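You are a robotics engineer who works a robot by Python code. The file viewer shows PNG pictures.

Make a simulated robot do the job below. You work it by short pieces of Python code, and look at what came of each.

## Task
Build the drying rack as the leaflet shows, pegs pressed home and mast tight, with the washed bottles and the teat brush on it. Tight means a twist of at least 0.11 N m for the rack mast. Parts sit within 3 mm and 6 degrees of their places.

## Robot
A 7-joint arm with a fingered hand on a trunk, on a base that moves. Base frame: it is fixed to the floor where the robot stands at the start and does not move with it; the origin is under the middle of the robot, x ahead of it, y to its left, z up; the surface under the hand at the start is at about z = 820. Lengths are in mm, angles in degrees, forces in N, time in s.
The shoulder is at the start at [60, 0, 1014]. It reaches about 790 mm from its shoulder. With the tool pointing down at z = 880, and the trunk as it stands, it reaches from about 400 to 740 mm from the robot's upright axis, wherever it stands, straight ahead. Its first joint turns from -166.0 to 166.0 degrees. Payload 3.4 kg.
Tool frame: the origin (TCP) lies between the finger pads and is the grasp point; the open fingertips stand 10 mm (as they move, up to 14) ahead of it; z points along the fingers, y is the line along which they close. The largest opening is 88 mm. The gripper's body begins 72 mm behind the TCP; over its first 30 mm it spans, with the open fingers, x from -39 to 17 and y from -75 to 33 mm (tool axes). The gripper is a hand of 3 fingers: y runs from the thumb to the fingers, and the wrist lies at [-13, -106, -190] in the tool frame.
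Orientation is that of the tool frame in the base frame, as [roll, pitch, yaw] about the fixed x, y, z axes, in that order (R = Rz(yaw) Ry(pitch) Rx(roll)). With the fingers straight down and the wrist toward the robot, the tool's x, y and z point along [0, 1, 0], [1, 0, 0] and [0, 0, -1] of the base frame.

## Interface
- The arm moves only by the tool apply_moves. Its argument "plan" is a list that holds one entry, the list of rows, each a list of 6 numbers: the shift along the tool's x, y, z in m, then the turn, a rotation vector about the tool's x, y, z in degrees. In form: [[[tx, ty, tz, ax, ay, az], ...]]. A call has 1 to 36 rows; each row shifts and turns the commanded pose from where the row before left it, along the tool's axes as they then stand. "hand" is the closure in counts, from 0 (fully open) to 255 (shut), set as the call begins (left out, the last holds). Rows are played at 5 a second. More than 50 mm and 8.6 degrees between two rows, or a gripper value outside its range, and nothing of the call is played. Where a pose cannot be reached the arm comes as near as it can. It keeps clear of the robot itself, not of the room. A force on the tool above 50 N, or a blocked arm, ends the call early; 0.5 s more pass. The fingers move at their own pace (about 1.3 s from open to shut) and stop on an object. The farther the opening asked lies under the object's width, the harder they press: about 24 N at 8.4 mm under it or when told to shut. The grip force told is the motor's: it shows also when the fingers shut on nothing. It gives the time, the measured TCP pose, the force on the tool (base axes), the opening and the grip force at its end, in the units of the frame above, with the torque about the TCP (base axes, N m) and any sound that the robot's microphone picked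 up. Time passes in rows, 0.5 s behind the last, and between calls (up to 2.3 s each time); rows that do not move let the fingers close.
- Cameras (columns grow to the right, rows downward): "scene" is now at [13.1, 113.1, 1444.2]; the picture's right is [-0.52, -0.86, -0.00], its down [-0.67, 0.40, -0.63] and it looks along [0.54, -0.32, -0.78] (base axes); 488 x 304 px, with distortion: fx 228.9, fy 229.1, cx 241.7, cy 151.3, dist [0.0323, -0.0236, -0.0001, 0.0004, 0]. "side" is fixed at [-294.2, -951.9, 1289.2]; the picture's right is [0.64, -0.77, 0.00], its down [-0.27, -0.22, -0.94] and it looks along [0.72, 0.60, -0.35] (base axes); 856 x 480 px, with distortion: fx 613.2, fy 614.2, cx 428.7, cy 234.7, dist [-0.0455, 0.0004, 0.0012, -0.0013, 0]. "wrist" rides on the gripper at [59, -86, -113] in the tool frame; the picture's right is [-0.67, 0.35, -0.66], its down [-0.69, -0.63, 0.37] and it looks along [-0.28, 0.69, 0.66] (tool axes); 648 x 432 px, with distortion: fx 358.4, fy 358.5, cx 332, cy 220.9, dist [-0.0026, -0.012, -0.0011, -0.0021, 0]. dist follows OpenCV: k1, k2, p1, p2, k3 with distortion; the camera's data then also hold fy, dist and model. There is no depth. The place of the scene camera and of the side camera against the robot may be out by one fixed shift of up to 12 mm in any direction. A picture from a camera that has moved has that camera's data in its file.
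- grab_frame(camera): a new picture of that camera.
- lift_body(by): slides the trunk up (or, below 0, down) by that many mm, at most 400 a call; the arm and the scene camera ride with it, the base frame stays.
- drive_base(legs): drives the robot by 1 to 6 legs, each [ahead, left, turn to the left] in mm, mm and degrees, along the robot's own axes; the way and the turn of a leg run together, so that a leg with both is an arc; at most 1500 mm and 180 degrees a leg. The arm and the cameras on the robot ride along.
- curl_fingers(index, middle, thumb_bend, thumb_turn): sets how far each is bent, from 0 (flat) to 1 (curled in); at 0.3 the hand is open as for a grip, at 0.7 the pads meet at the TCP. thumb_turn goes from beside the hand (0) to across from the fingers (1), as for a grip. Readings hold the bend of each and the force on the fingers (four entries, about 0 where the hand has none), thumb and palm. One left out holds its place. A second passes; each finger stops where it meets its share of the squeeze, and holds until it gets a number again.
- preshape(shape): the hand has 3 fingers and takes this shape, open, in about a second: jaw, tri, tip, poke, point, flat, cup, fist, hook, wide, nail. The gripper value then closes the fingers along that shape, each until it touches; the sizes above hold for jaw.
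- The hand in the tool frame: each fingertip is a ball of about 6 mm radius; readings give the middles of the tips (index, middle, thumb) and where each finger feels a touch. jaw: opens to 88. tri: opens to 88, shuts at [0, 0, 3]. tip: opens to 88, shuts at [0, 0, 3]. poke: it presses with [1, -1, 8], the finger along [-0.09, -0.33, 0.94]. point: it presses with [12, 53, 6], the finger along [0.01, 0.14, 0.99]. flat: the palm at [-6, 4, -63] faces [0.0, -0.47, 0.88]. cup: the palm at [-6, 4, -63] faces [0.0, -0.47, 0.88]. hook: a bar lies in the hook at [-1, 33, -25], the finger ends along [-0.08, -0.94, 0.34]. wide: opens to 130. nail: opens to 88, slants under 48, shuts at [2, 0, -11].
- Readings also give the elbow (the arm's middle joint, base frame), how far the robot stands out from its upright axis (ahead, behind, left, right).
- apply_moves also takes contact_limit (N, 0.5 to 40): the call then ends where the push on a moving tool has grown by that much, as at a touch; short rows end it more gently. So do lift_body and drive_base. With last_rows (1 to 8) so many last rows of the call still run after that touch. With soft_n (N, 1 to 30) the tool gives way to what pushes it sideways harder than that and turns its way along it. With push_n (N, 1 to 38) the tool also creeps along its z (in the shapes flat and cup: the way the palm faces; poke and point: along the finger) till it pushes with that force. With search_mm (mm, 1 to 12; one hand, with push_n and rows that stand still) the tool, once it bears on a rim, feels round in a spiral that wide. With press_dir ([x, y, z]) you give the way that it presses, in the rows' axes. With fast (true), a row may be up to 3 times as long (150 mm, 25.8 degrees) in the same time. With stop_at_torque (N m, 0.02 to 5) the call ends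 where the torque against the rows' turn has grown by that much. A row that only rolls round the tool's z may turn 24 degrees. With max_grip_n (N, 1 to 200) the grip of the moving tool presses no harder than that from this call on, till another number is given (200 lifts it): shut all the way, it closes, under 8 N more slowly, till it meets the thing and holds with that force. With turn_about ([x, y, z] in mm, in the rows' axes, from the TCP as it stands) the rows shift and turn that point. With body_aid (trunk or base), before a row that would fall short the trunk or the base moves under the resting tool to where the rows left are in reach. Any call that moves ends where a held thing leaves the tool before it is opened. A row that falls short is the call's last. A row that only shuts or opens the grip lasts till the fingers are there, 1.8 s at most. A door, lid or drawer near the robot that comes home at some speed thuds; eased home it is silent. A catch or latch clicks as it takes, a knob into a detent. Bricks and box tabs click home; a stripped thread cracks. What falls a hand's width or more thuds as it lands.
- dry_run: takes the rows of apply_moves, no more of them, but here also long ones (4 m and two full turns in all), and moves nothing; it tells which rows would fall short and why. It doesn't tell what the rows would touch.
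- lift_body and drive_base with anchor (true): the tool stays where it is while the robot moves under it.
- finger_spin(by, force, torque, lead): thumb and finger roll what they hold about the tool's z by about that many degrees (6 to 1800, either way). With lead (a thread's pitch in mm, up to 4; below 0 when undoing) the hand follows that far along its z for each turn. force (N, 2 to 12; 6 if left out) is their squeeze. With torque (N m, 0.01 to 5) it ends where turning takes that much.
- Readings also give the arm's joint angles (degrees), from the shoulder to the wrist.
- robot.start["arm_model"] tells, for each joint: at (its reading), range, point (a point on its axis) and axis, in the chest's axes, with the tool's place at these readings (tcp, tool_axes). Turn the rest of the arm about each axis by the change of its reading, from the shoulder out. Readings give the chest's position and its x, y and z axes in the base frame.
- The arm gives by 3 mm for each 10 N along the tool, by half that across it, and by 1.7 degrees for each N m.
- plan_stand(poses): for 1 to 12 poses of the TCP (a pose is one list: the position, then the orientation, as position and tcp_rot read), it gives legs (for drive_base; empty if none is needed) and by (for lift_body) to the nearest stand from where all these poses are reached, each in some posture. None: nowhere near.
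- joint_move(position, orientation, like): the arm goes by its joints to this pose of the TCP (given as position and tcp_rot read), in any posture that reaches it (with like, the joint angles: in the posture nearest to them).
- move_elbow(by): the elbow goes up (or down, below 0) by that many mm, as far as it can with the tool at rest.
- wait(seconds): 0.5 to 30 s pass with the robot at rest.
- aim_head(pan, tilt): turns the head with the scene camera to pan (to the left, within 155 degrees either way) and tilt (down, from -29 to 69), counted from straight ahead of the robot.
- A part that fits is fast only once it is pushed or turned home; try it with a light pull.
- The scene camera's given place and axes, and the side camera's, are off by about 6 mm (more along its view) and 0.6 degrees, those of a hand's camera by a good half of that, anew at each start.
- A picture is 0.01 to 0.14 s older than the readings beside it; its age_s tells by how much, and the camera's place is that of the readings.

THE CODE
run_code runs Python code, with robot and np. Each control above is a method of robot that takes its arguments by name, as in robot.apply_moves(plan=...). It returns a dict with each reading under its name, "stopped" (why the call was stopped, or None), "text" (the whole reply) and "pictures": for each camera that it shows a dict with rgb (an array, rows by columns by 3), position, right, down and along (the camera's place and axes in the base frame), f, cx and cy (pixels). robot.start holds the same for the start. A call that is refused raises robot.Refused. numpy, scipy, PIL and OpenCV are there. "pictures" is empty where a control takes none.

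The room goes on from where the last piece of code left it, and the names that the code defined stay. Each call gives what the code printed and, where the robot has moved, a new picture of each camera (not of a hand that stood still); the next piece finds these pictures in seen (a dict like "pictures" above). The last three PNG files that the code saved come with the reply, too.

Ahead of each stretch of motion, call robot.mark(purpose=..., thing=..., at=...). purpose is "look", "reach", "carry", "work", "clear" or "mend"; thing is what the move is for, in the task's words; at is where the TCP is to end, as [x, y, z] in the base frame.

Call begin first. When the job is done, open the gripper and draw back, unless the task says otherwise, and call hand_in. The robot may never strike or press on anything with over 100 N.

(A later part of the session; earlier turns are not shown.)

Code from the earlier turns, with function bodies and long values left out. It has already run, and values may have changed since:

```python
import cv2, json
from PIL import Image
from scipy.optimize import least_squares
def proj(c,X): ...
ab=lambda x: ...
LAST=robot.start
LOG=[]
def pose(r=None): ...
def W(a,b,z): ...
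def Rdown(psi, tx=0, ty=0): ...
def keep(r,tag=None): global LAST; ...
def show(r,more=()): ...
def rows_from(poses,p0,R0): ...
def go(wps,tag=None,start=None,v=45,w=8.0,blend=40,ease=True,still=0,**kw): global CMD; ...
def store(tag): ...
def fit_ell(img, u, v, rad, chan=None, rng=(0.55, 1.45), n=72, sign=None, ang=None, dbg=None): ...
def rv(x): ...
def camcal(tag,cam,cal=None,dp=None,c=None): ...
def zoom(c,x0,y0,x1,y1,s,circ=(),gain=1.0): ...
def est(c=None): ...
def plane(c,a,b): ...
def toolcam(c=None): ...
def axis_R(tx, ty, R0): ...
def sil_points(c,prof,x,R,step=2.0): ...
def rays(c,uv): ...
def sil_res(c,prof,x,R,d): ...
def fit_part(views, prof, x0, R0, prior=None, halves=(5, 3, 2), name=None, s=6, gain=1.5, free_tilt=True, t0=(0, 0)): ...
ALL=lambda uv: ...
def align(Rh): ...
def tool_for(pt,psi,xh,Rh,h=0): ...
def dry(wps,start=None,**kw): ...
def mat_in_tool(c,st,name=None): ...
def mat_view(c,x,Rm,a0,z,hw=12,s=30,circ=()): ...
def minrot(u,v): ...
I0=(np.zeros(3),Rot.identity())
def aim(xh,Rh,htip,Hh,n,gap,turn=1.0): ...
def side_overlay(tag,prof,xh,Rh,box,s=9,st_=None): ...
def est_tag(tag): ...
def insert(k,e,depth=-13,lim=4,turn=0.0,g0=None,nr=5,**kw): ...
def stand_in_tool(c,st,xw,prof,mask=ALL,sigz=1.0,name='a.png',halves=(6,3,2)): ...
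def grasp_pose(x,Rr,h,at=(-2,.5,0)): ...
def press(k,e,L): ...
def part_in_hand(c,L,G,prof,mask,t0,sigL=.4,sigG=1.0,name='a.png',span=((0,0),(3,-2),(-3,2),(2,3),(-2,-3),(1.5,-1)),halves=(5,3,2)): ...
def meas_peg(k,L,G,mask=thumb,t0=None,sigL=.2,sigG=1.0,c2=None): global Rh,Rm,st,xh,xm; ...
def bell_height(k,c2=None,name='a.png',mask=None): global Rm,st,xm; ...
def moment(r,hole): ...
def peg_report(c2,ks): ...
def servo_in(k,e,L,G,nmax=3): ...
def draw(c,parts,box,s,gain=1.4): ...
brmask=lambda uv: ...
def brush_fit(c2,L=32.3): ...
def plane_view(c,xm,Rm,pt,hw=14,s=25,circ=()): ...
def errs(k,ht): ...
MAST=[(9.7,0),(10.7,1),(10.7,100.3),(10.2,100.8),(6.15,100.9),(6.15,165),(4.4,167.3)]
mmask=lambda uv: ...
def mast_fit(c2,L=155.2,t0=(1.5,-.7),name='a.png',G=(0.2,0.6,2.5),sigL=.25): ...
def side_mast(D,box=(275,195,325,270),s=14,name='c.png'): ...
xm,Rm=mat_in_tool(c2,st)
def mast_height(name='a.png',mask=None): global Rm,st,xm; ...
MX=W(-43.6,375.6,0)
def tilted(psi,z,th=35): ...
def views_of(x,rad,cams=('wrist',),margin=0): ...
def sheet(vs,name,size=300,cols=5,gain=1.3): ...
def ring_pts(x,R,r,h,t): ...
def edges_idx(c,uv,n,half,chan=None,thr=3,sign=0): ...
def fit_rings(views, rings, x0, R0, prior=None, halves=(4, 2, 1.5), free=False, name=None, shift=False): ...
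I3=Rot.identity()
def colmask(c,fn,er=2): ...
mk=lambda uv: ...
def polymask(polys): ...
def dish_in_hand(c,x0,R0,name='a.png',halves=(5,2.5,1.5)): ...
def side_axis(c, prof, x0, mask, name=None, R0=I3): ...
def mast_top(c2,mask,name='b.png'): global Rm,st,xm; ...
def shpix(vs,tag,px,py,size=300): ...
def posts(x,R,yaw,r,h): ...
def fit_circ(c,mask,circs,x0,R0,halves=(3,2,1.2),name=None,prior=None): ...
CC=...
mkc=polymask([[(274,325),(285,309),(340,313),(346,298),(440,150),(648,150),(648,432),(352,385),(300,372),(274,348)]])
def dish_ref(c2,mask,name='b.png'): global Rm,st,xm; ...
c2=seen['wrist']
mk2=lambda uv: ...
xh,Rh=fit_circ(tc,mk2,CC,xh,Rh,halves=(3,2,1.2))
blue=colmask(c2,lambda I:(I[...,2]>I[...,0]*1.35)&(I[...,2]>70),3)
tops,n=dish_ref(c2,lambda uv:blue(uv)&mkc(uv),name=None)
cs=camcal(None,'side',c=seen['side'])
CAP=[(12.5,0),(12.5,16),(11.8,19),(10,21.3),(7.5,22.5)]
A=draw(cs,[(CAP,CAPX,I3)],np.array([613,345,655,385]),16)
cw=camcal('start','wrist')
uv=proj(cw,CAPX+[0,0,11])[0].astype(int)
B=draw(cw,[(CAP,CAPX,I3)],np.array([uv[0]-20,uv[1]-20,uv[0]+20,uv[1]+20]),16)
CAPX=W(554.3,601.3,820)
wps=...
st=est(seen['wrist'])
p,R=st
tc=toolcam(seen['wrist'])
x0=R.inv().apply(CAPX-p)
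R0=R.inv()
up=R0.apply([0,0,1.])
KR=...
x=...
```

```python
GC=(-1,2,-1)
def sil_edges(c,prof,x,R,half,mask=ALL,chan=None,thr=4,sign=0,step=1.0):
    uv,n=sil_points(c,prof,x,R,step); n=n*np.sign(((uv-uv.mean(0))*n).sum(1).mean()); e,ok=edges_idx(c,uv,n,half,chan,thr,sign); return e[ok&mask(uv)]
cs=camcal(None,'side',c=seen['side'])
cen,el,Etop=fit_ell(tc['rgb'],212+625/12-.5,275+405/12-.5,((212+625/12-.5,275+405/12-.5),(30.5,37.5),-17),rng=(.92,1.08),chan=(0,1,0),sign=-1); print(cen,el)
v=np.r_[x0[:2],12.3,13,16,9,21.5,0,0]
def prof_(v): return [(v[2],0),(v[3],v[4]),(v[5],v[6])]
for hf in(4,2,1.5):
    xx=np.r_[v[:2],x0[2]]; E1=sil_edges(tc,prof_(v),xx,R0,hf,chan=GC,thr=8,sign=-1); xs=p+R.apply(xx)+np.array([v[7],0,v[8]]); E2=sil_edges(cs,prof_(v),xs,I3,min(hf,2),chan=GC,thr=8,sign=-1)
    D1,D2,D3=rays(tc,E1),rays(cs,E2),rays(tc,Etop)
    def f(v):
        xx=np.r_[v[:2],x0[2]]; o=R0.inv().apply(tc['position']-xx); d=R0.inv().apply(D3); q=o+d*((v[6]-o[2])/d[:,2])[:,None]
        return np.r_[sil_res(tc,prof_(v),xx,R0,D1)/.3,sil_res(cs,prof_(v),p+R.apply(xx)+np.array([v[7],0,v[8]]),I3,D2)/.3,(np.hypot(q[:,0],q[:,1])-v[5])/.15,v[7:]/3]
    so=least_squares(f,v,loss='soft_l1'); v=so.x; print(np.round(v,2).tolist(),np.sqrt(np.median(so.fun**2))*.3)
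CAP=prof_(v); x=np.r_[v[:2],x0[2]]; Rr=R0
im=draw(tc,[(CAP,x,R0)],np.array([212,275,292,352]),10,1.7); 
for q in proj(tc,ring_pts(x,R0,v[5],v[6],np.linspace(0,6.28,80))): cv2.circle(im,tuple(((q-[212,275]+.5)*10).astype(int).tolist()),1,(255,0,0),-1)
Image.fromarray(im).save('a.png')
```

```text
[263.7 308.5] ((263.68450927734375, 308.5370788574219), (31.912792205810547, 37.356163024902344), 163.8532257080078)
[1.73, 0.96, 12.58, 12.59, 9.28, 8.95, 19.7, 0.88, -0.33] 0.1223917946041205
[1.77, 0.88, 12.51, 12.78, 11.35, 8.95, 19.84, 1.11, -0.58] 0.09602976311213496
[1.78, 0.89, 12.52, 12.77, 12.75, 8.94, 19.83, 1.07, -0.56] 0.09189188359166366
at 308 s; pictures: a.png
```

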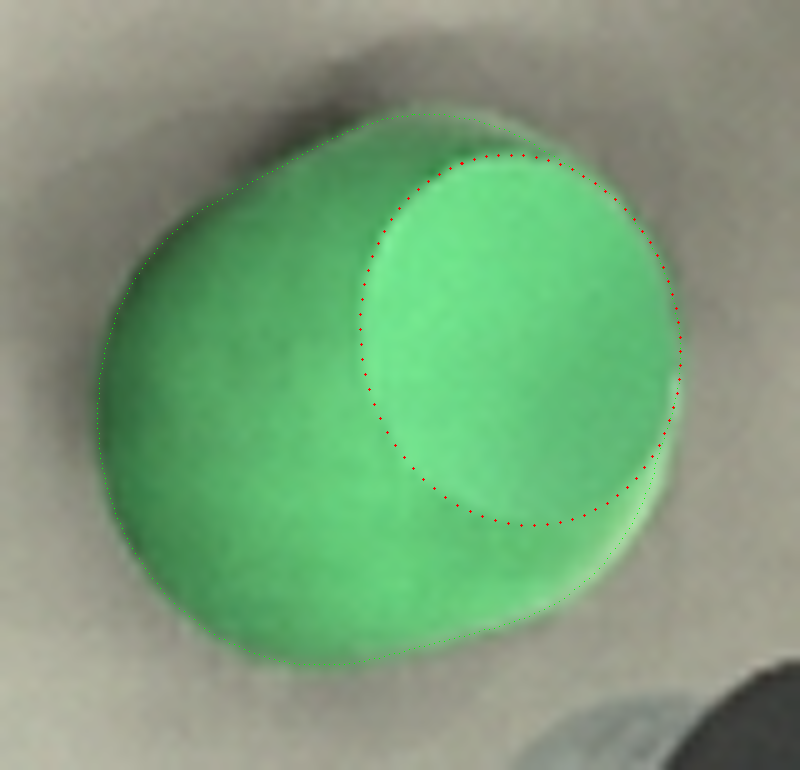

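```python
CAP=[(12.55,0),(12.95,14),(8.95,19.85)]
CAPX=p+R.apply(x)
tgt,Rn=grasp_pose(x,Rr,9.8,at=(-1.7,-1.3,3))
robot.mark(purpose='reach',thing='cap',at=[float(v) for v in p+R.apply(tgt)])
r=go([(tgt*[1,1,.5],Rn),(tgt,Rn)],'capdown',start=I0,v=12,blend=8,contact_limit=3)
c2=robot.grab_frame(camera='wrist')['pictures']['wrist']; st=est(c2); tc=toolcam(c2); p,R=st
x0=R.inv().apply(CAPX-p); R0=R.inv(); up=R0.apply([0,0,1.])
x,Rr=fit_part([(tc,ALL,1)],CAP,x0,R0,prior=lambda x,Rr:np.r_[((x-x0)@up)/1,(Rr.as_matrix()[:,2]-up)*57.3/.2],halves=(4,2,1.5),name='a.png',s=10)
print(x0)
if r['stopped'] is None and np.hypot(x[0]+1.7,x[1]+1.3)<2.2 and 11.5<x[2]<14.6:
    r=keep(robot.apply_moves(plan=[[[0.]*6]*5],hand=255,max_grip_n=10),'capgrip'); show(r,('finger forces','fingertips'))
```

```text
t 310.6 stop: None | ab [550.9 606.2 831.6] psi -41.0 z-axis [0. 0.] F [-0.  -0.3  0.2] T [0.01, 0.04, 0.0] w 45.9 gf 0.1
fit origin [-2.39, -1.16, 12.91] up [-0.1, 0.1, -57.3] rms 0.08 [130]
[-2.2 -1.6 12. ]
t 312.9 stop: None | ab [550.9 606.1 831.7] psi -41.0 z-axis [0. 0.] F [0.2 0.9 0.2] T [-0.01, 0.0, 0.05] w 19.0 gf 9.8
   finger forces [6.4, 3.2, 0.1, 0.0, 9.6, 0.1]
   fingertips [[5.7, 14.5, 3.5], [-8.8, 14.9, 2.9], [0.1, -17.4, 1.6]]
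   > touch: [[3.7, 10.8, 3.6], [-8.2, 11.6, 2.2], [-1.7, -13.0, 1.8]]
at 313 s; pictures: scene, wrist, side, a.png
```

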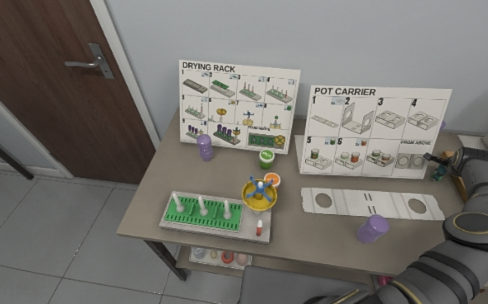

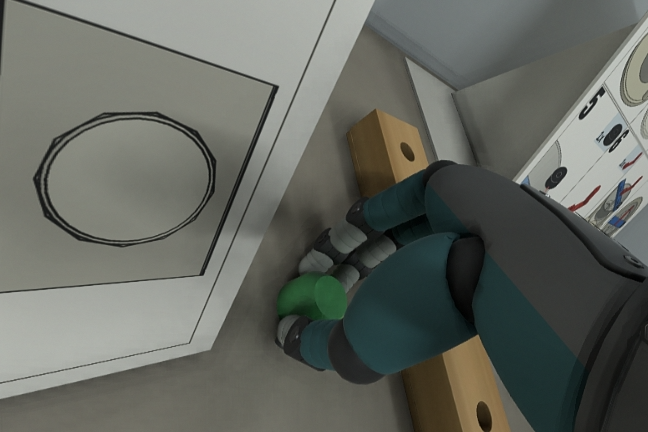

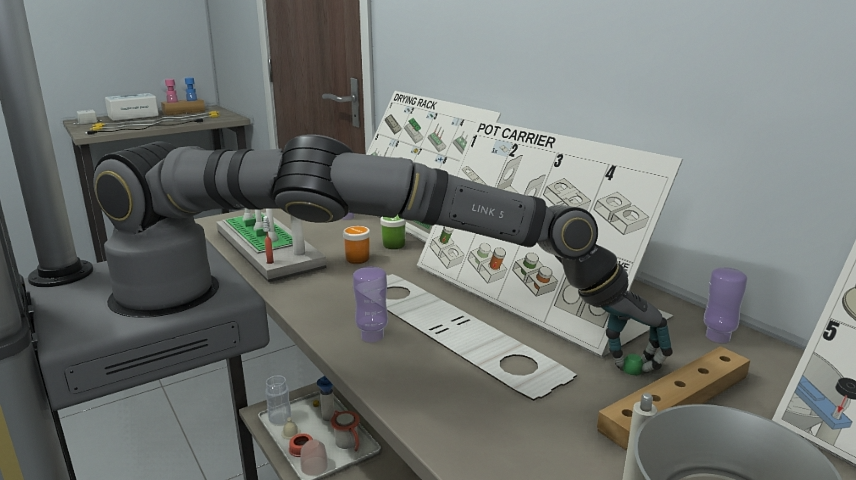

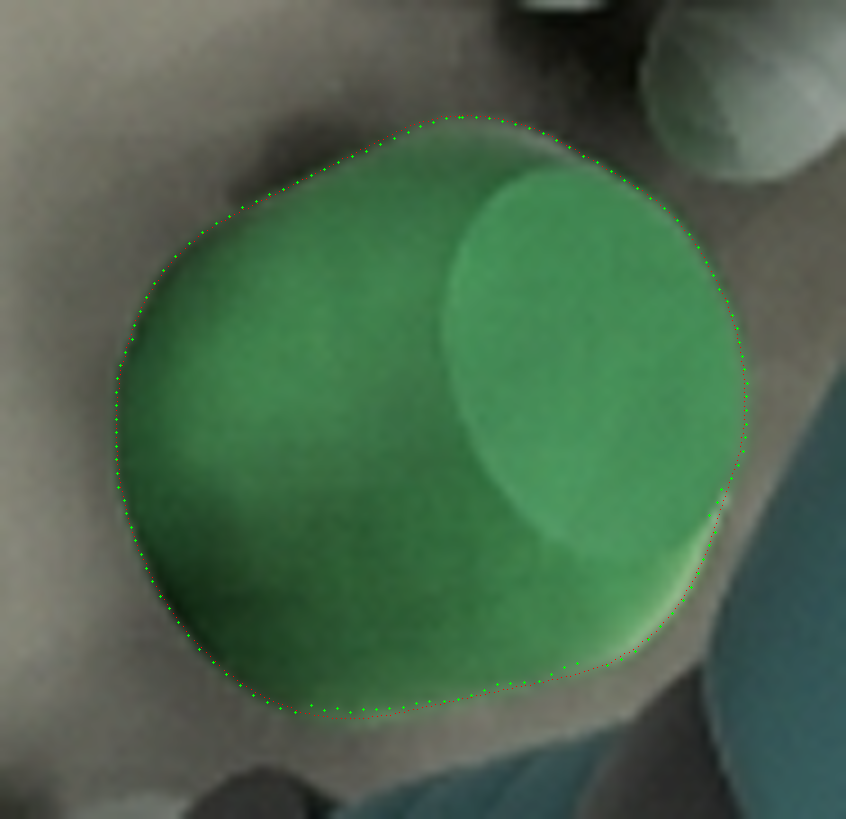

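```python
store('capgrip'); print(LAST['joint angles'])
st=est(seen['wrist']); p,R=st; tc=toolcam(seen['wrist'])
mkk=polymask([[(274,325),(283,313),(310,318),(342,318),(345,300),(356,280),(440,150),(648,150),(648,432),(352,385),(300,372),(274,348)]])
def cap_in_hand(c,x0,R0,sigz=.5,sigt=3,name='a.png'):
    tc=toolcam(c); v=np.r_[x0,0,0.]; top=dict(c=(0,0,19.85),r=8.95)
    for hf in(4,2,1.5):
        Rr=axis_R(v[3],v[4],R0); E1=sil_edges(tc,CAP,v[:3],Rr,hf,mask=mkk,thr=4)
        t=np.linspace(0,2*np.pi,60,endpoint=False); uv=proj(tc,ring_pts(v[:3],Rr,8.95,19.85,t)); tg=np.roll(uv,-1,0)-np.roll(uv,1,0); n=np.c_[tg[:,1],-tg[:,0]]; n/=np.linalg.norm(n,axis=1)[:,None]; n*=np.sign(((uv-uv.mean(0))*n).sum(1))[:,None]
        e,ok=edges_idx(tc,uv,n,min(hf,2.5),(0,1,0),2,-1); ok&=mkk(uv)&(n[:,0]<-.1); D1=rays(tc,E1)
        def f(v):
            Rr=axis_R(v[3],v[4],R0); return np.r_[sil_res(tc,CAP,v[:3],Rr,D1)/.15,((proj(tc,ring_pts(v[:3],Rr,8.95,19.85,t[ok]))-e[ok])*n[ok]).sum(1)/.3,3*(v[2]-x0[2])/sigz,3*v[3:]/sigt]
        so=least_squares(f,v,loss='soft_l1'); v=so.x
    Rr=axis_R(v[3],v[4],R0); box=np.array([268,262,358,332]); im=draw(tc,[(CAP,v[:3],Rr)],box,11,1.7)
    for q in np.vstack([E1,e[ok]]): cv2.circle(im,tuple(((q-box[:2]+.5)*11).astype(int).tolist()),1,(255,0,0),-1)
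    Image.fromarray(im).save(name); print('cap',np.round(v[:3],2).tolist(),'up',np.round(Rr.as_matrix()[:,2]*57.3,1).tolist(),'rms %.2f'%np.sqrt(np.median(so.fun**2)))
    return v[:3],Rr
xh,Rh=cap_in_hand(seen['wrist'],np.array([-2.2,-1.3,12.9]),Rr)
pt,Rt=tool_for([MX[0],MX[1],1012+14],0,xh,Rh,0); print(ab(pt))
wps=[(p+W(-6,-6,110),R),(W(420,520,1005),Rdown(-33)),(W(110,450,1055),Rdown(-10)),(pt+[0,0,16],Rt),(pt,Rt)]
dry(wps,st,v=42,w=7,blend=30)
```

```text
capgrip cam in tool [  57.7  -85.  -113.4]
[-121.1, -78.5, -131.5, 43.5, -65.2, 37.1, 23.7]
cap [-2.92, -2.29, 11.9] up [-1.3, 2.5, -57.2] rms 0.51
[ -46.8  377.4 1037.9]
20 every row is in reach
at 313 s; pictures: scene, wrist, side, a.png
```

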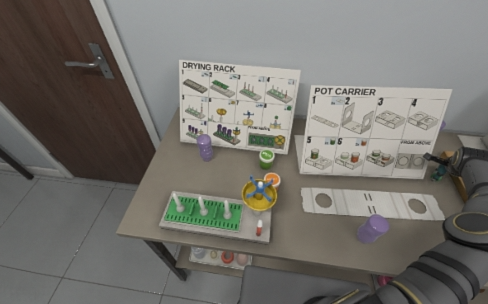

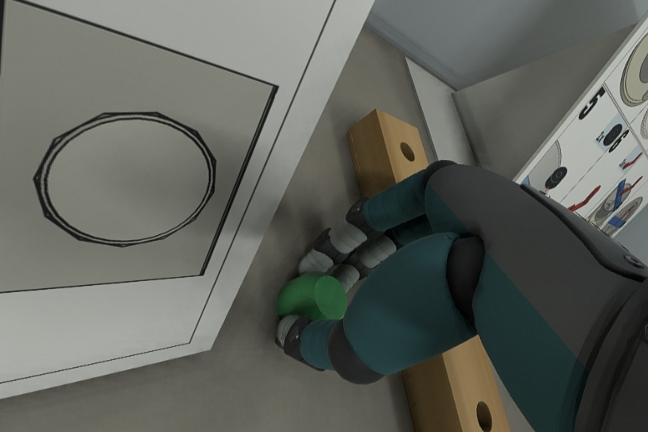

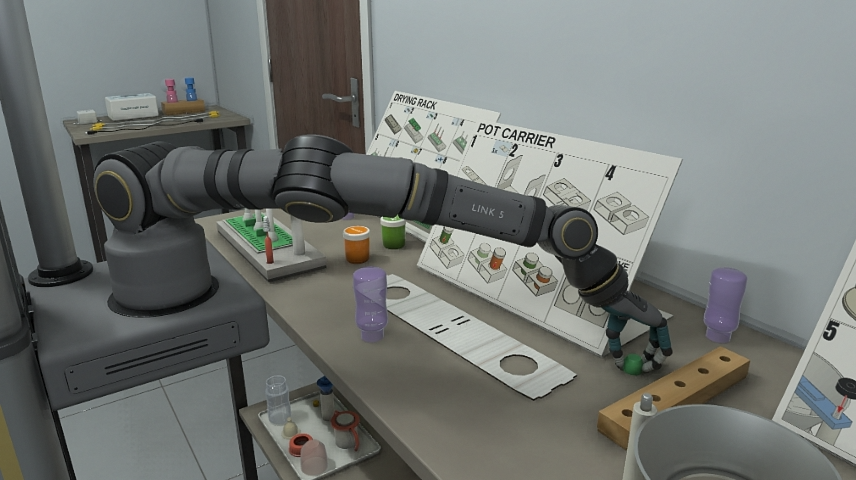

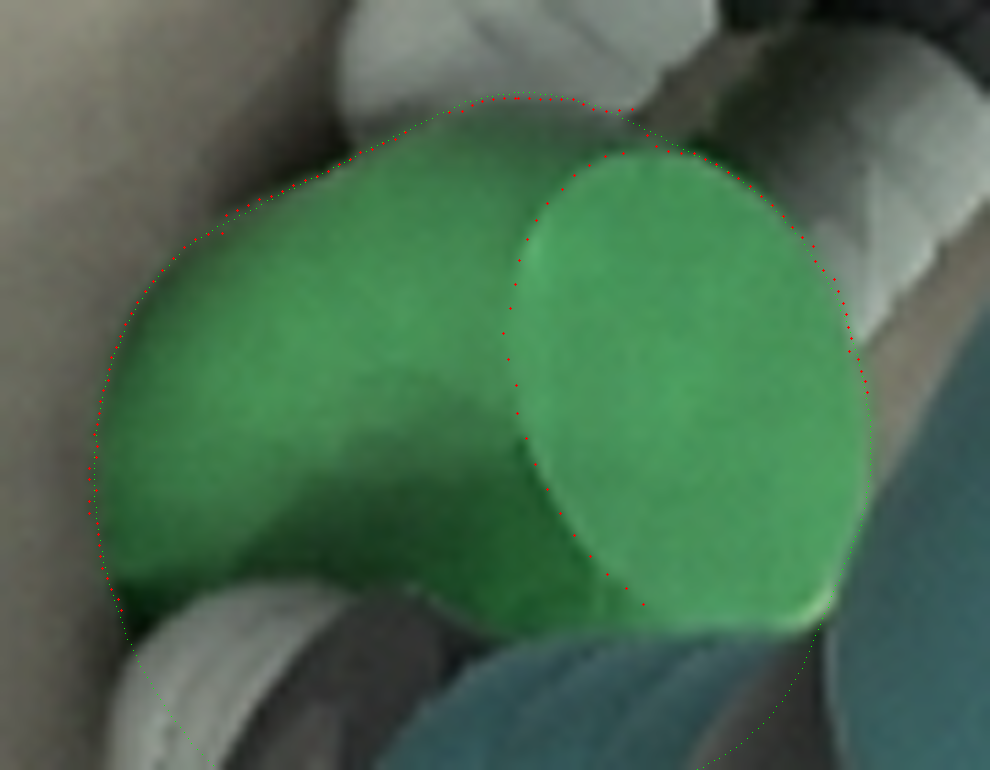

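```python
Rt=Rdown(0,0,0); pt=np.r_[MX[:2],1012+14]-Rt.apply([-2.9,-2.0,12.3])
wps=[(p+W(-6,-6,110),R),(W(420,520,1005),Rdown(-33)),(W(110,450,1058),Rdown(-10)),(pt+[0,0,18],Rt),(pt,Rt)]
robot.mark(purpose='carry',thing='cap',at=[float(v) for v in pt])
r=go(wps,'caphover',start=st,v=42,w=7,blend=30); show(r,('joint angles','finger forces','fingertips'))
```

```text
t 318.2 stop: None | ab [ -47.8  375.7 1039.7] psi -0.1 z-axis [-0.3  0.1] F [ 0.6 -1.   0.2] T [-0.03, -0.02, 0.0] w 18.5 gf 9.7
   > touch: [[4.8, 9.8, 2.6], [-8.1, 11.2, 2.0], [0.2, -13.8, 2.2]]
t 318.2 stop: None | ab [ -47.8  375.7 1039.7] psi -0.1 z-axis [-0.3  0.1] F [ 0.6 -1.   0.2] T [-0.03, -0.02, 0.0] w 18.5 gf 9.7
   joint angles [-59.4, -23.4, -13.6, 135.4, -43.4, 47.7, 70.1]
   finger forces [5.9, 4.0, 0.0, 0.0, 9.4, 0.0]
   fingertips [[5.9, 13.3, 2.8], [-9.0, 14.3, 2.3], [0.4, -17.5, 2.8]]
   > touch: [[4.8, 9.8, 2.6], [-8.1, 11.2, 2.0], [0.2, -13.8, 2.2]]
at 318 s; pictures: scene, wrist, side
```

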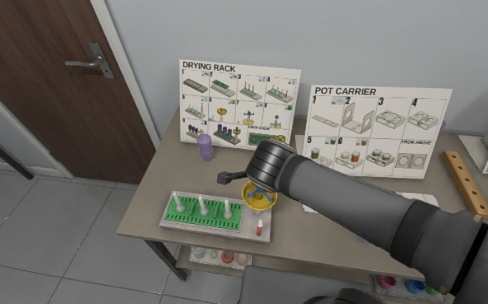

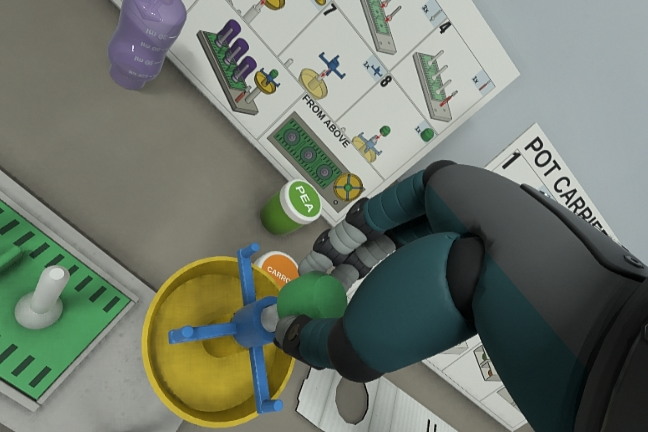

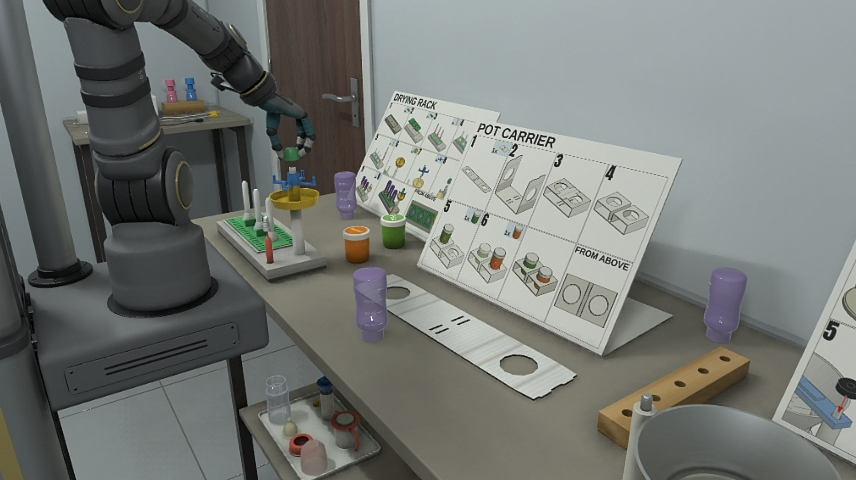

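```python
store('caphover')
c2=seen['wrist']; tc=toolcam(c2)
xh,Rh=cap_in_hand(c2,np.array([-2.9,-2.0,12.5]),Rr)
blue=colmask(c2,lambda I:(I[...,2]>I[...,0]*1.35)&(I[...,2]>70),3)
tops,n=dish_ref(c2,lambda uv:blue(uv)&mkk(uv)&(uv[:,0]<275),name=None)
xc,Rcr=fit_circ(tc,lambda uv:mkk(uv)&~((uv[:,0]>258)&(uv[:,1]>300)&(uv[:,1]<338)),CC,tops[1]-31.2*n,Rm*rv([0,0,-47]),name='b.png',halves=(4,2,1.2))
print('cross-based top',xc+Rcr.apply([0,0,11])+20.5*n,'cross height over shoulder',(xc-tops[1])@n+66.5,(xc-tops[2])@n+66.5,'yaw',np.degrees((Rm.inv()*Rcr).as_rotvec()))
cs=camcal(None,'side',c=seen['side']); p,R=st
Image.fromarray(draw(cs,[(CAP,p+R.apply(xh),R*Rh),(MAST,np.r_[MX[:2],844.3],I3)],np.array([268,135,318,195]),16,1.3)).save('c.png')
```

```text
caphover cam in tool [  58.5  -85.8 -112.9]
cap [-3.01, -2.15, 11.49] up [0.1, 0.7, -57.3] rms 0.53
slots 5 corr [-0.35, -0.16, -0.29, 0.0, 0.05, 0.02] rms px 0.18
rings origin [-4.02, -1.96, 93.46] up [0.3, 0.0, -57.3] rms 0.20 299
arm [-3.68, -0.76, 28.14]
mat [-4.3, -0.66, 28.01]
dish [-3.76, -1.84, 26.96]
up [  0.2   0.1 -57.3]
circ origin [-3.41, -1.85, 56.78] up [0.0, 0.2, -57.3] x dir -132.8 rms 0.11 [26, 21, 29, 29, 29]
cross-based top [-3.3 -1.8 25.3] cross height over shoulder 37.736513363414275 36.68488026830805 yaw [ -0.1   0.1 -46.8]
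at 318 s; pictures: a.png, b.png, c.png
```

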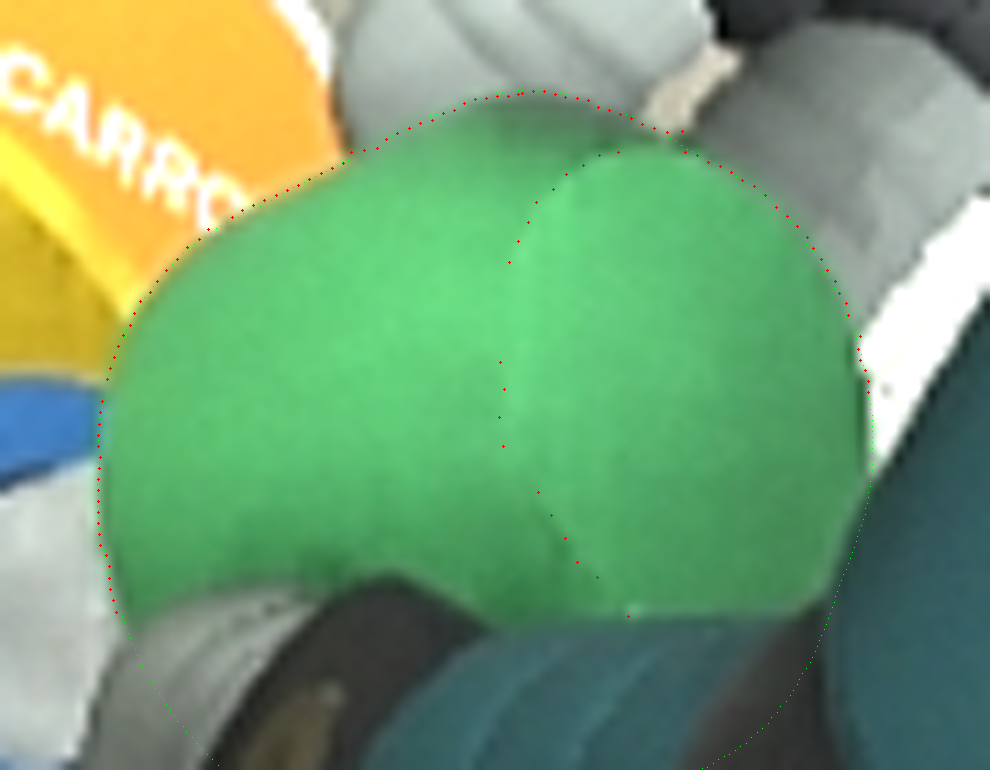

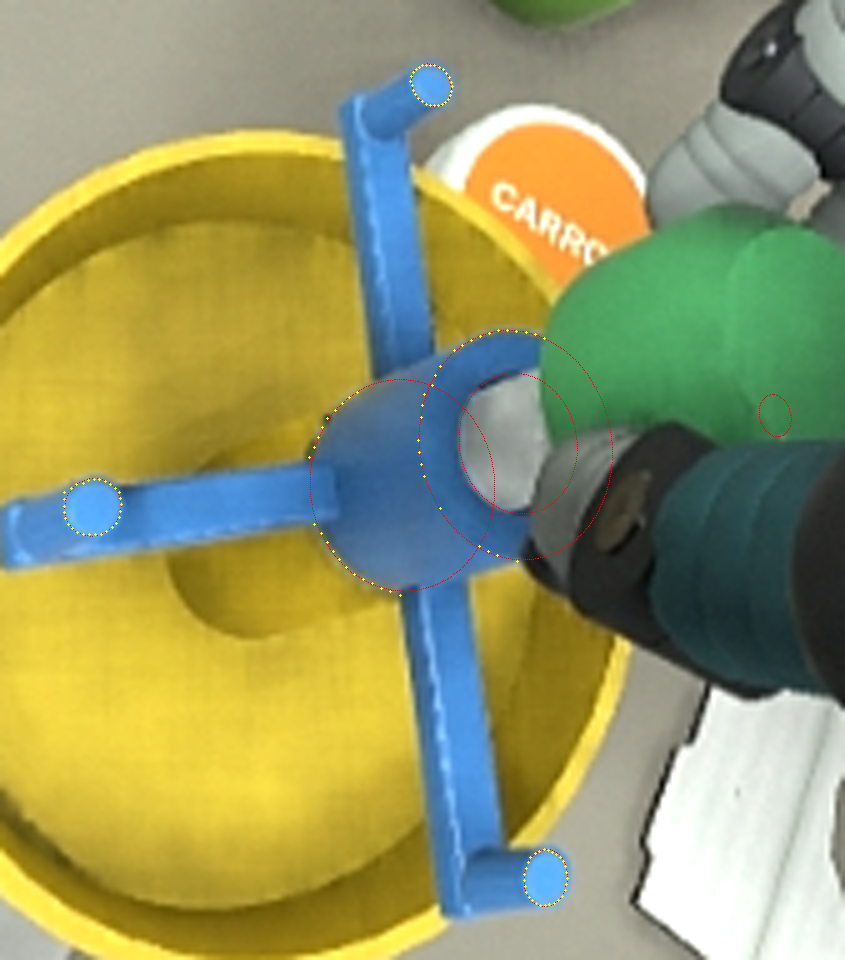

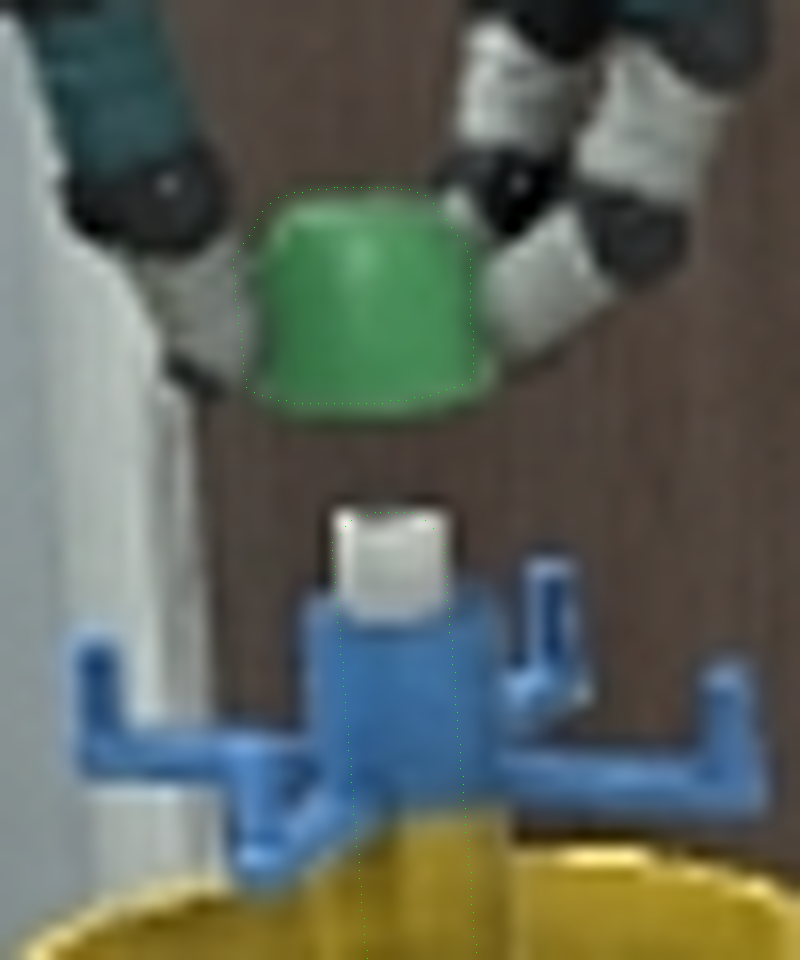

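```python
d=np.array([-.95,1.05,0])
p1=d-9*n; p2=d-29*n
robot.mark(purpose='carry',thing='cap',at=[float(v) for v in st[0]+st[1].apply(p2)])
r=go([(p1,I3),(p2,I3)],'caplower',start=I0,v=2.6,blend=2,contact_limit=3)
show(r,('finger forces','fingertips'))
c2=robot.grab_frame(camera='side')['pictures']['side']; Image.fromarray(zoom(c2,268,145,318,205,16,gain=1.3)).save('c.png')
```

```text
t 320.6 stop: stopped in row 10: the force on the tool changed by as much as was asked; the commanded pose now lies on the row's line, as far along as the tool got | ab [ -46.3  377.4 1022.6] psi -0.1 z-axis [-0.3  0.1] F [-1.5 -1.2 -0.6] T [0.03, 0.01, 0.0] w 18.3 gf 10.3
   > touch: [[5.5, 9.2, 2.6], [-7.7, 11.0, 2.5], [1.1, -12.9, 2.2]]
t 320.6 stop: stopped in row 10: the force on the tool changed by as much as was asked; the commanded pose now lies on the row's line, as far along as the tool got | ab [ -46.3  377.4 1022.6] psi -0.1 z-axis [-0.3  0.1] F [-1.5 -1.2 -0.6] T [0.03, 0.01, 0.0] w 18.3 gf 10.3
   finger forces [6.4, 2.7, 0.0, 0.0, 9.9, 0.1]
   fingertips [[5.9, 13.3, 2.8], [-8.9, 14.8, 3.2], [2.0, -16.9, 2.9]]
   > touch: [[5.5, 9.2, 2.6], [-7.7, 11.0, 2.5], [1.1, -12.9, 2.2]]
at 321 s; pictures: scene, wrist, side, c.png
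```

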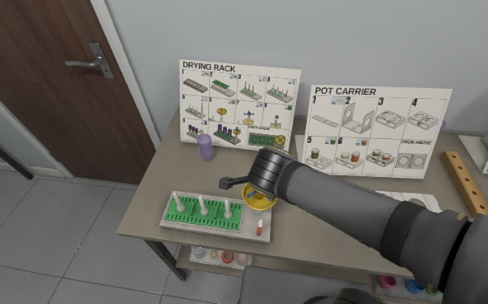

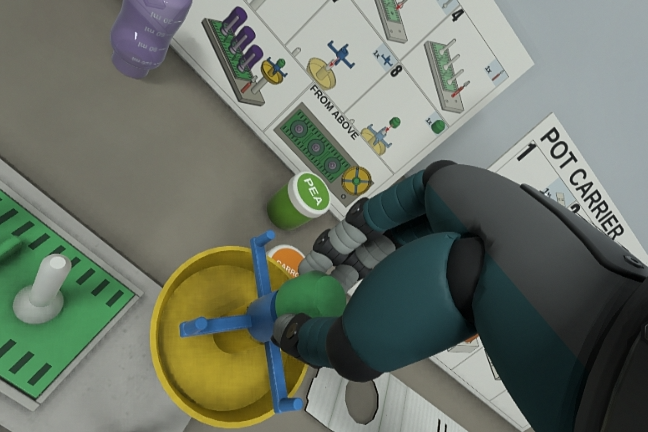

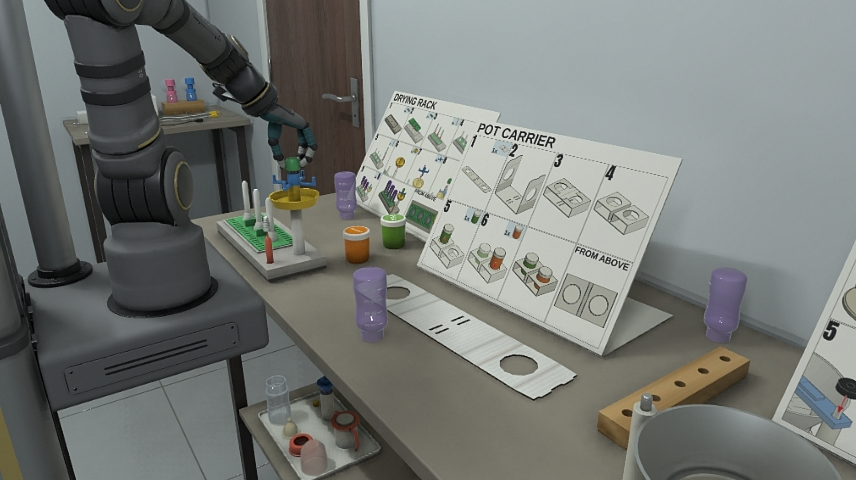

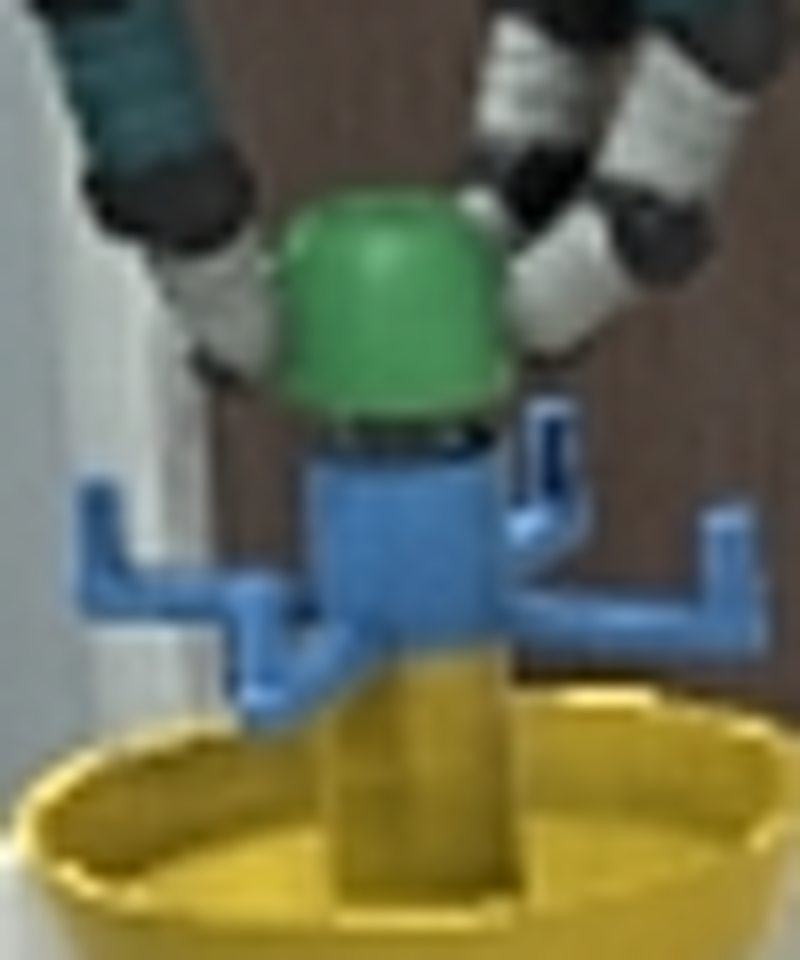

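```python
store('captouch')
robot.mark(purpose='work',thing='cap',at=[float(v) for v in pose()[0]-[0,0,9]])
p,R=pose()
rows=rows_from([(p+W(-.5,-.4,-.5),R)]+[(p+W(-.5,-.4,-.5-1.3*k),R) for k in range(1,11)],p,R)
r=keep(robot.apply_moves(plan=[rows],contact_limit=7),'cappress'); show(r,('finger forces','fingertips'))
c2=robot.grab_frame(camera='side')['pictures']['side']; Image.fromarray(zoom(c2,268,145,318,205,16,gain=1.3)).save('c.png')
```

```text
captouch cam in tool [  58.7  -87.1 -112.4]
t 323.7 stop: stopped in row 11: the force on the tool changed by as much as was asked; the commanded pose now lies on the row's line, as far along as the tool got | ab [ -46.8  377.8 1015.1] psi -0.0 z-axis [-0.4  0.3] F [-1.9  0.3  2.7] T [0.0, -0.01, -0.03] w 18.6 gf 9.9
   finger forces [6.2, 3.4, 0.1, 0.0, 10.7, 0.0]
   fingertips [[6.6, 12.2, 2.9], [-8.6, 14.8, 1.7], [-0.6, -17.0, 2.5]]
   > touch: [[5.0, 9.1, 3.6], [-8.4, 11.0, 1.5], [-1.3, -13.0, 2.8]]
at 324 s; pictures: scene, wrist, side, c.png
```

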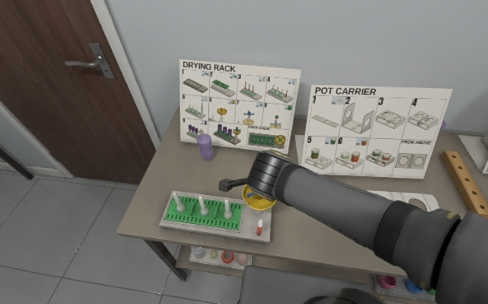

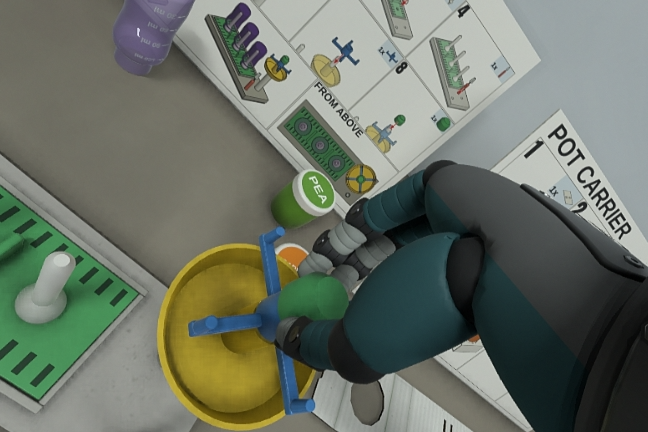

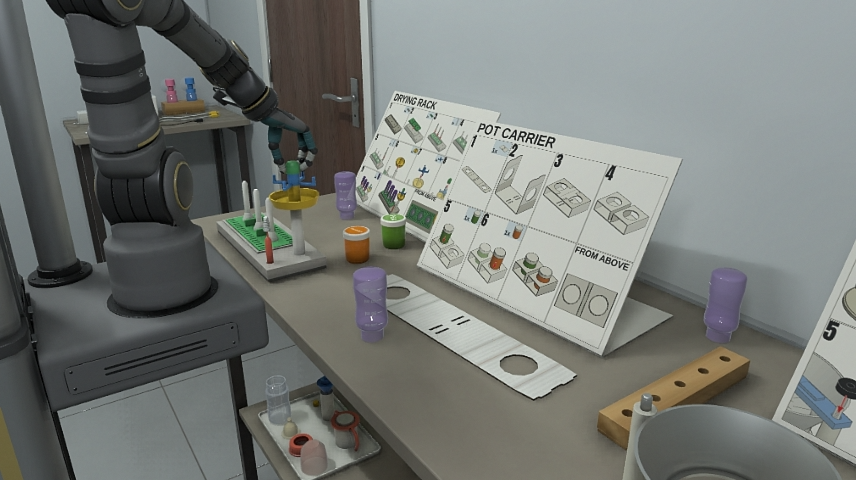

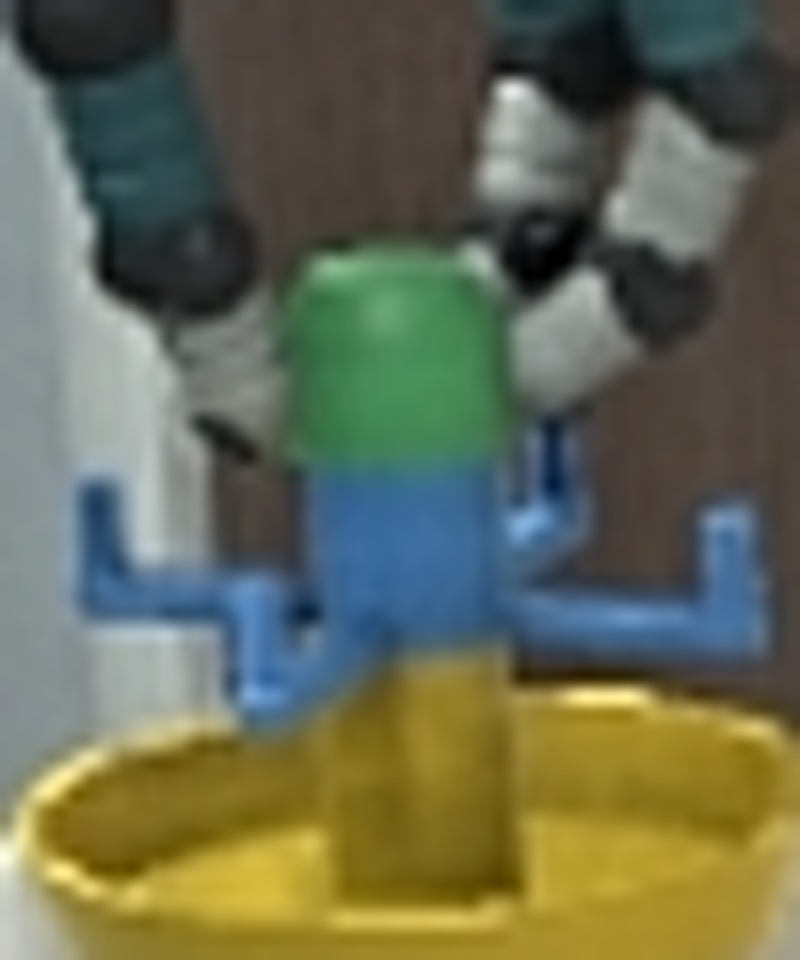

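```python
store('cappress')
c2=seen['wrist']; tc=toolcam(c2)
blue=colmask(c2,lambda I:(I[...,2]>I[...,0]*1.35)&(I[...,2]>70),3)
tops,n=dish_ref(c2,lambda uv:blue(uv)&mkk(uv)&(uv[:,0]<275),name=None)
def scaled(CC,s): return [dict(g,c=tuple(np.array(g['c'])*s),r=g['r']*s) for g in CC]
CC2=scaled(CC,1.015)
mcr=lambda uv:mkk(uv)&~((uv[:,0]>272)&(uv[:,1]>272)&(uv[:,1]<338))
xc,Rcr=fit_circ(tc,mcr,CC2,tops[1]-31.2*n,Rm*rv([0,0,-47]),name='b.png',halves=(4,2,1.2))
xk,Rk=cap_in_hand(c2,np.array([-3.3,-1.6,12.]),Rr,sigz=1.5,sigt=.5)
cam=np.array(tc['position'])
def on_axis(xk,xc,n):
    d=(xk-cam); so=np.linalg.lstsq(np.c_[d,-n],xc-cam,rcond=None); return so[0],np.linalg.norm(cam+d*so[0][0]-xc-n*so[0][1])
print('cap over cross bottom (scale,h),miss',on_axis(xk,xc,n),'cross height',21.86*1.015)
print('cross on mat axis',on_axis(xc,tops[1]-66.5*n,n),'cap on mat axis',on_axis(xk,tops[1]-66.5*n,n),'dish',on_axis(tops[2]-66.5*n,tops[1]-66.5*n,n))
print([l for t,l in LOG[-3:] if l and ('sound' in l or 'click' in l)])
```

```text
cappress cam in tool [  59.3  -86.5 -112.7]
slots 5 corr [-0.61, -0.08, -0.71, -0.0, 0.07, -0.05] rms px 0.22
rings origin [-3.77, -2.94, 68.44] up [0.2, -0.0, -57.3] rms 0.22 265
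arm [-3.0, -1.99, 3.23]
mat [-3.95, -1.71, 2.72]
dish [-3.52, -2.78, 1.95]
up [  0.2   0.2 -57.3]
circ origin [-4.01, -1.61, 34.26] up [-0.3, 0.1, -57.3] x dir -132.9 rms 0.19 [20, 29, 29, 29]
cap [-3.21, -2.62, 10.86] up [-1.0, 0.7, -57.3] rms 0.49
cap over cross bottom (scale,h),miss (array([ 1. , 21.8]), np.float64(0.0831726137328003)) cross height 22.187899999999996
cross on mat axis (array([ 1. , 35.2]), np.float64(0.17410746180243422)) cap on mat axis (array([ 1. , 56.9]), np.float64(0.09104272226920068)) dish (array([ 1. , -1.2]), np.float64(0.3084607237383498))
[]
at 324 s; pictures: b.png, a.png
```

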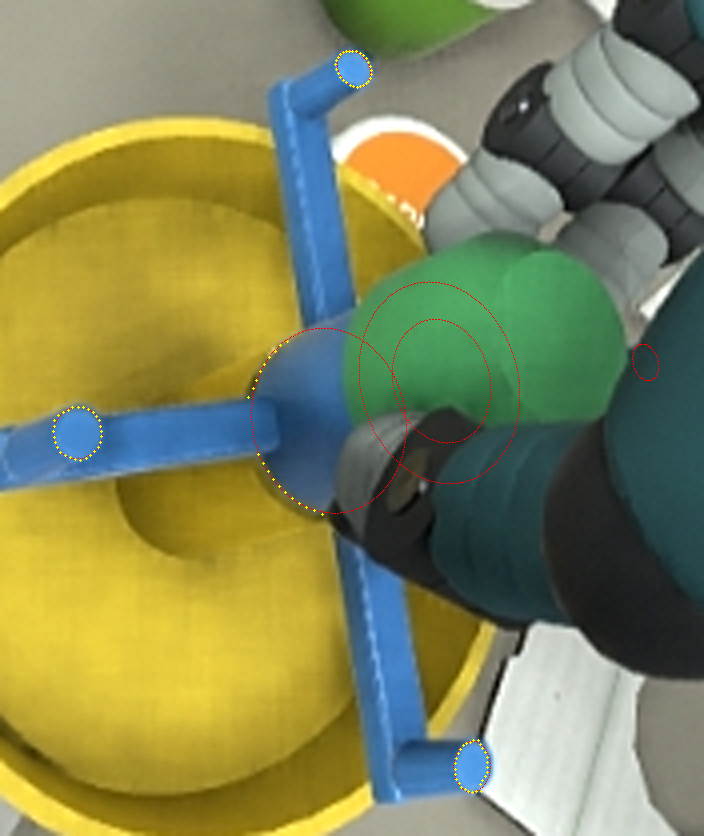

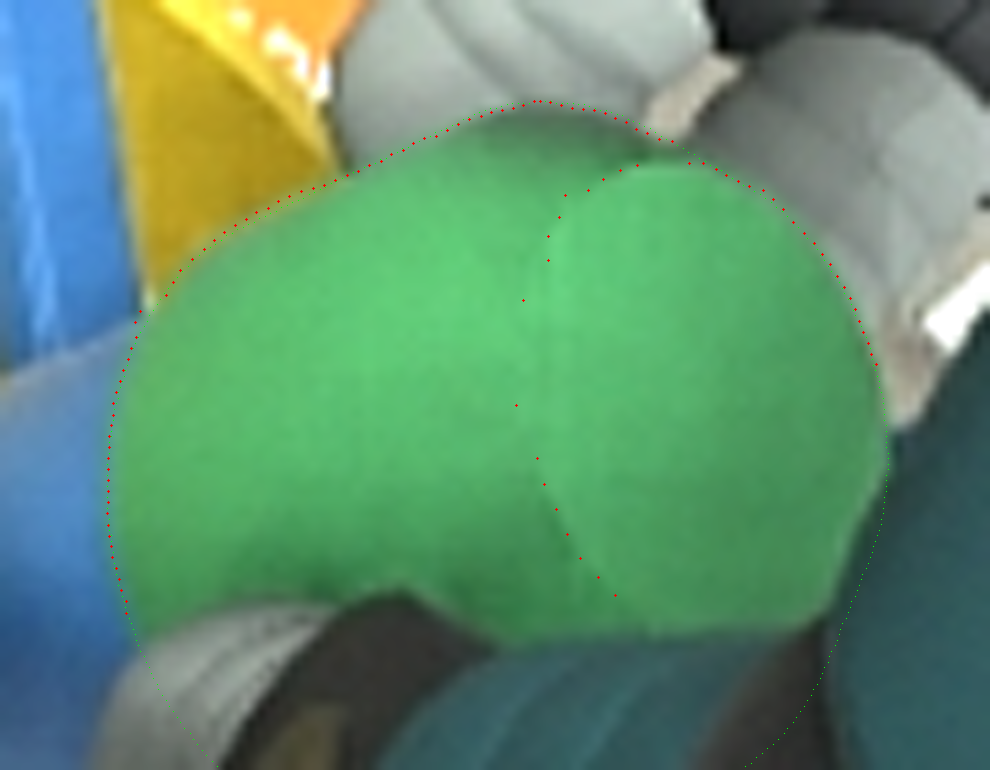

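```python
import re
for i,(t,l) in enumerate(LOG):
    if l and re.search('sound|click|heard|snap',l):
        print(i,t,[s for s in l.splitlines() if re.search('sound|click|heard|snap|^t:|contact_force|position',s)])
```

```text
28 None ['t: 56.7', 'position: [412.4, 163.2, 901.0]', 'contact_force: [-4.0, -2.0, 20.5]', 'chest position: [-55.1, -342.1, 1063.4]', 'heard: snap']
40 None ['t: 86.6', 'position: [392.3, 97.2, 878.8]', 'contact_force: [0.0, -6.8, 30.2]', 'chest position: [-56.4, -343.0, 1063.5]', 'heard: snap']
65 None ['t: 128.9', 'position: [370.9, 28.5, 873.6]', 'contact_force: [0.2, 0.0, 13.1]', 'chest position: [-57.3, -341.0, 1064.4]', 'heard: snap']
at 324 s; pictures: none, as the robot has not moved
```

```python
p,R=pose()
rows=[[0.]*6]*2+rows_from([(p+W(-.8,0,0)*min(1,k/3)+W(0,0,-1.5*k),R) for k in range(1,9)],p,R)
r=keep(robot.apply_moves(plan=[rows],hand=255,max_grip_n=22,contact_limit=14),'cappress2'); show(r,('finger forces','fingertips'))
c2=robot.grab_frame(camera='side')['pictures']['side']; Image.fromarray(zoom(c2,268,145,318,205,16,gain=1.3)).save('c.png')
```

```text
t 326.5 stop: stopped in row 10: the force on the tool changed by as much as was asked; the commanded pose now lies on the row's line, as far along as the tool got | ab [ -50.7  379.1 1008.2] psi 0.1 z-axis [-0.3  0.1] F [-9.6  1.1  0. ] T [-0.07, -0.06, -0.04] w 12.8 gf 22.4
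   finger forces [6.9, 6.5, 0.0, 0.0, 15.9, 0.0]
   fingertips [[5.8, 4.7, 1.0], [-10.3, 12.7, 2.5], [8.3, -4.7, -1.3]]
   > touch: [[3.3, 3.0, 1.7], [-9.1, 10.9, 2.1], [5.4, -5.0, -2.5]]
   > heard: snap
at 327 s; pictures: scene, wrist, side, c.png
```

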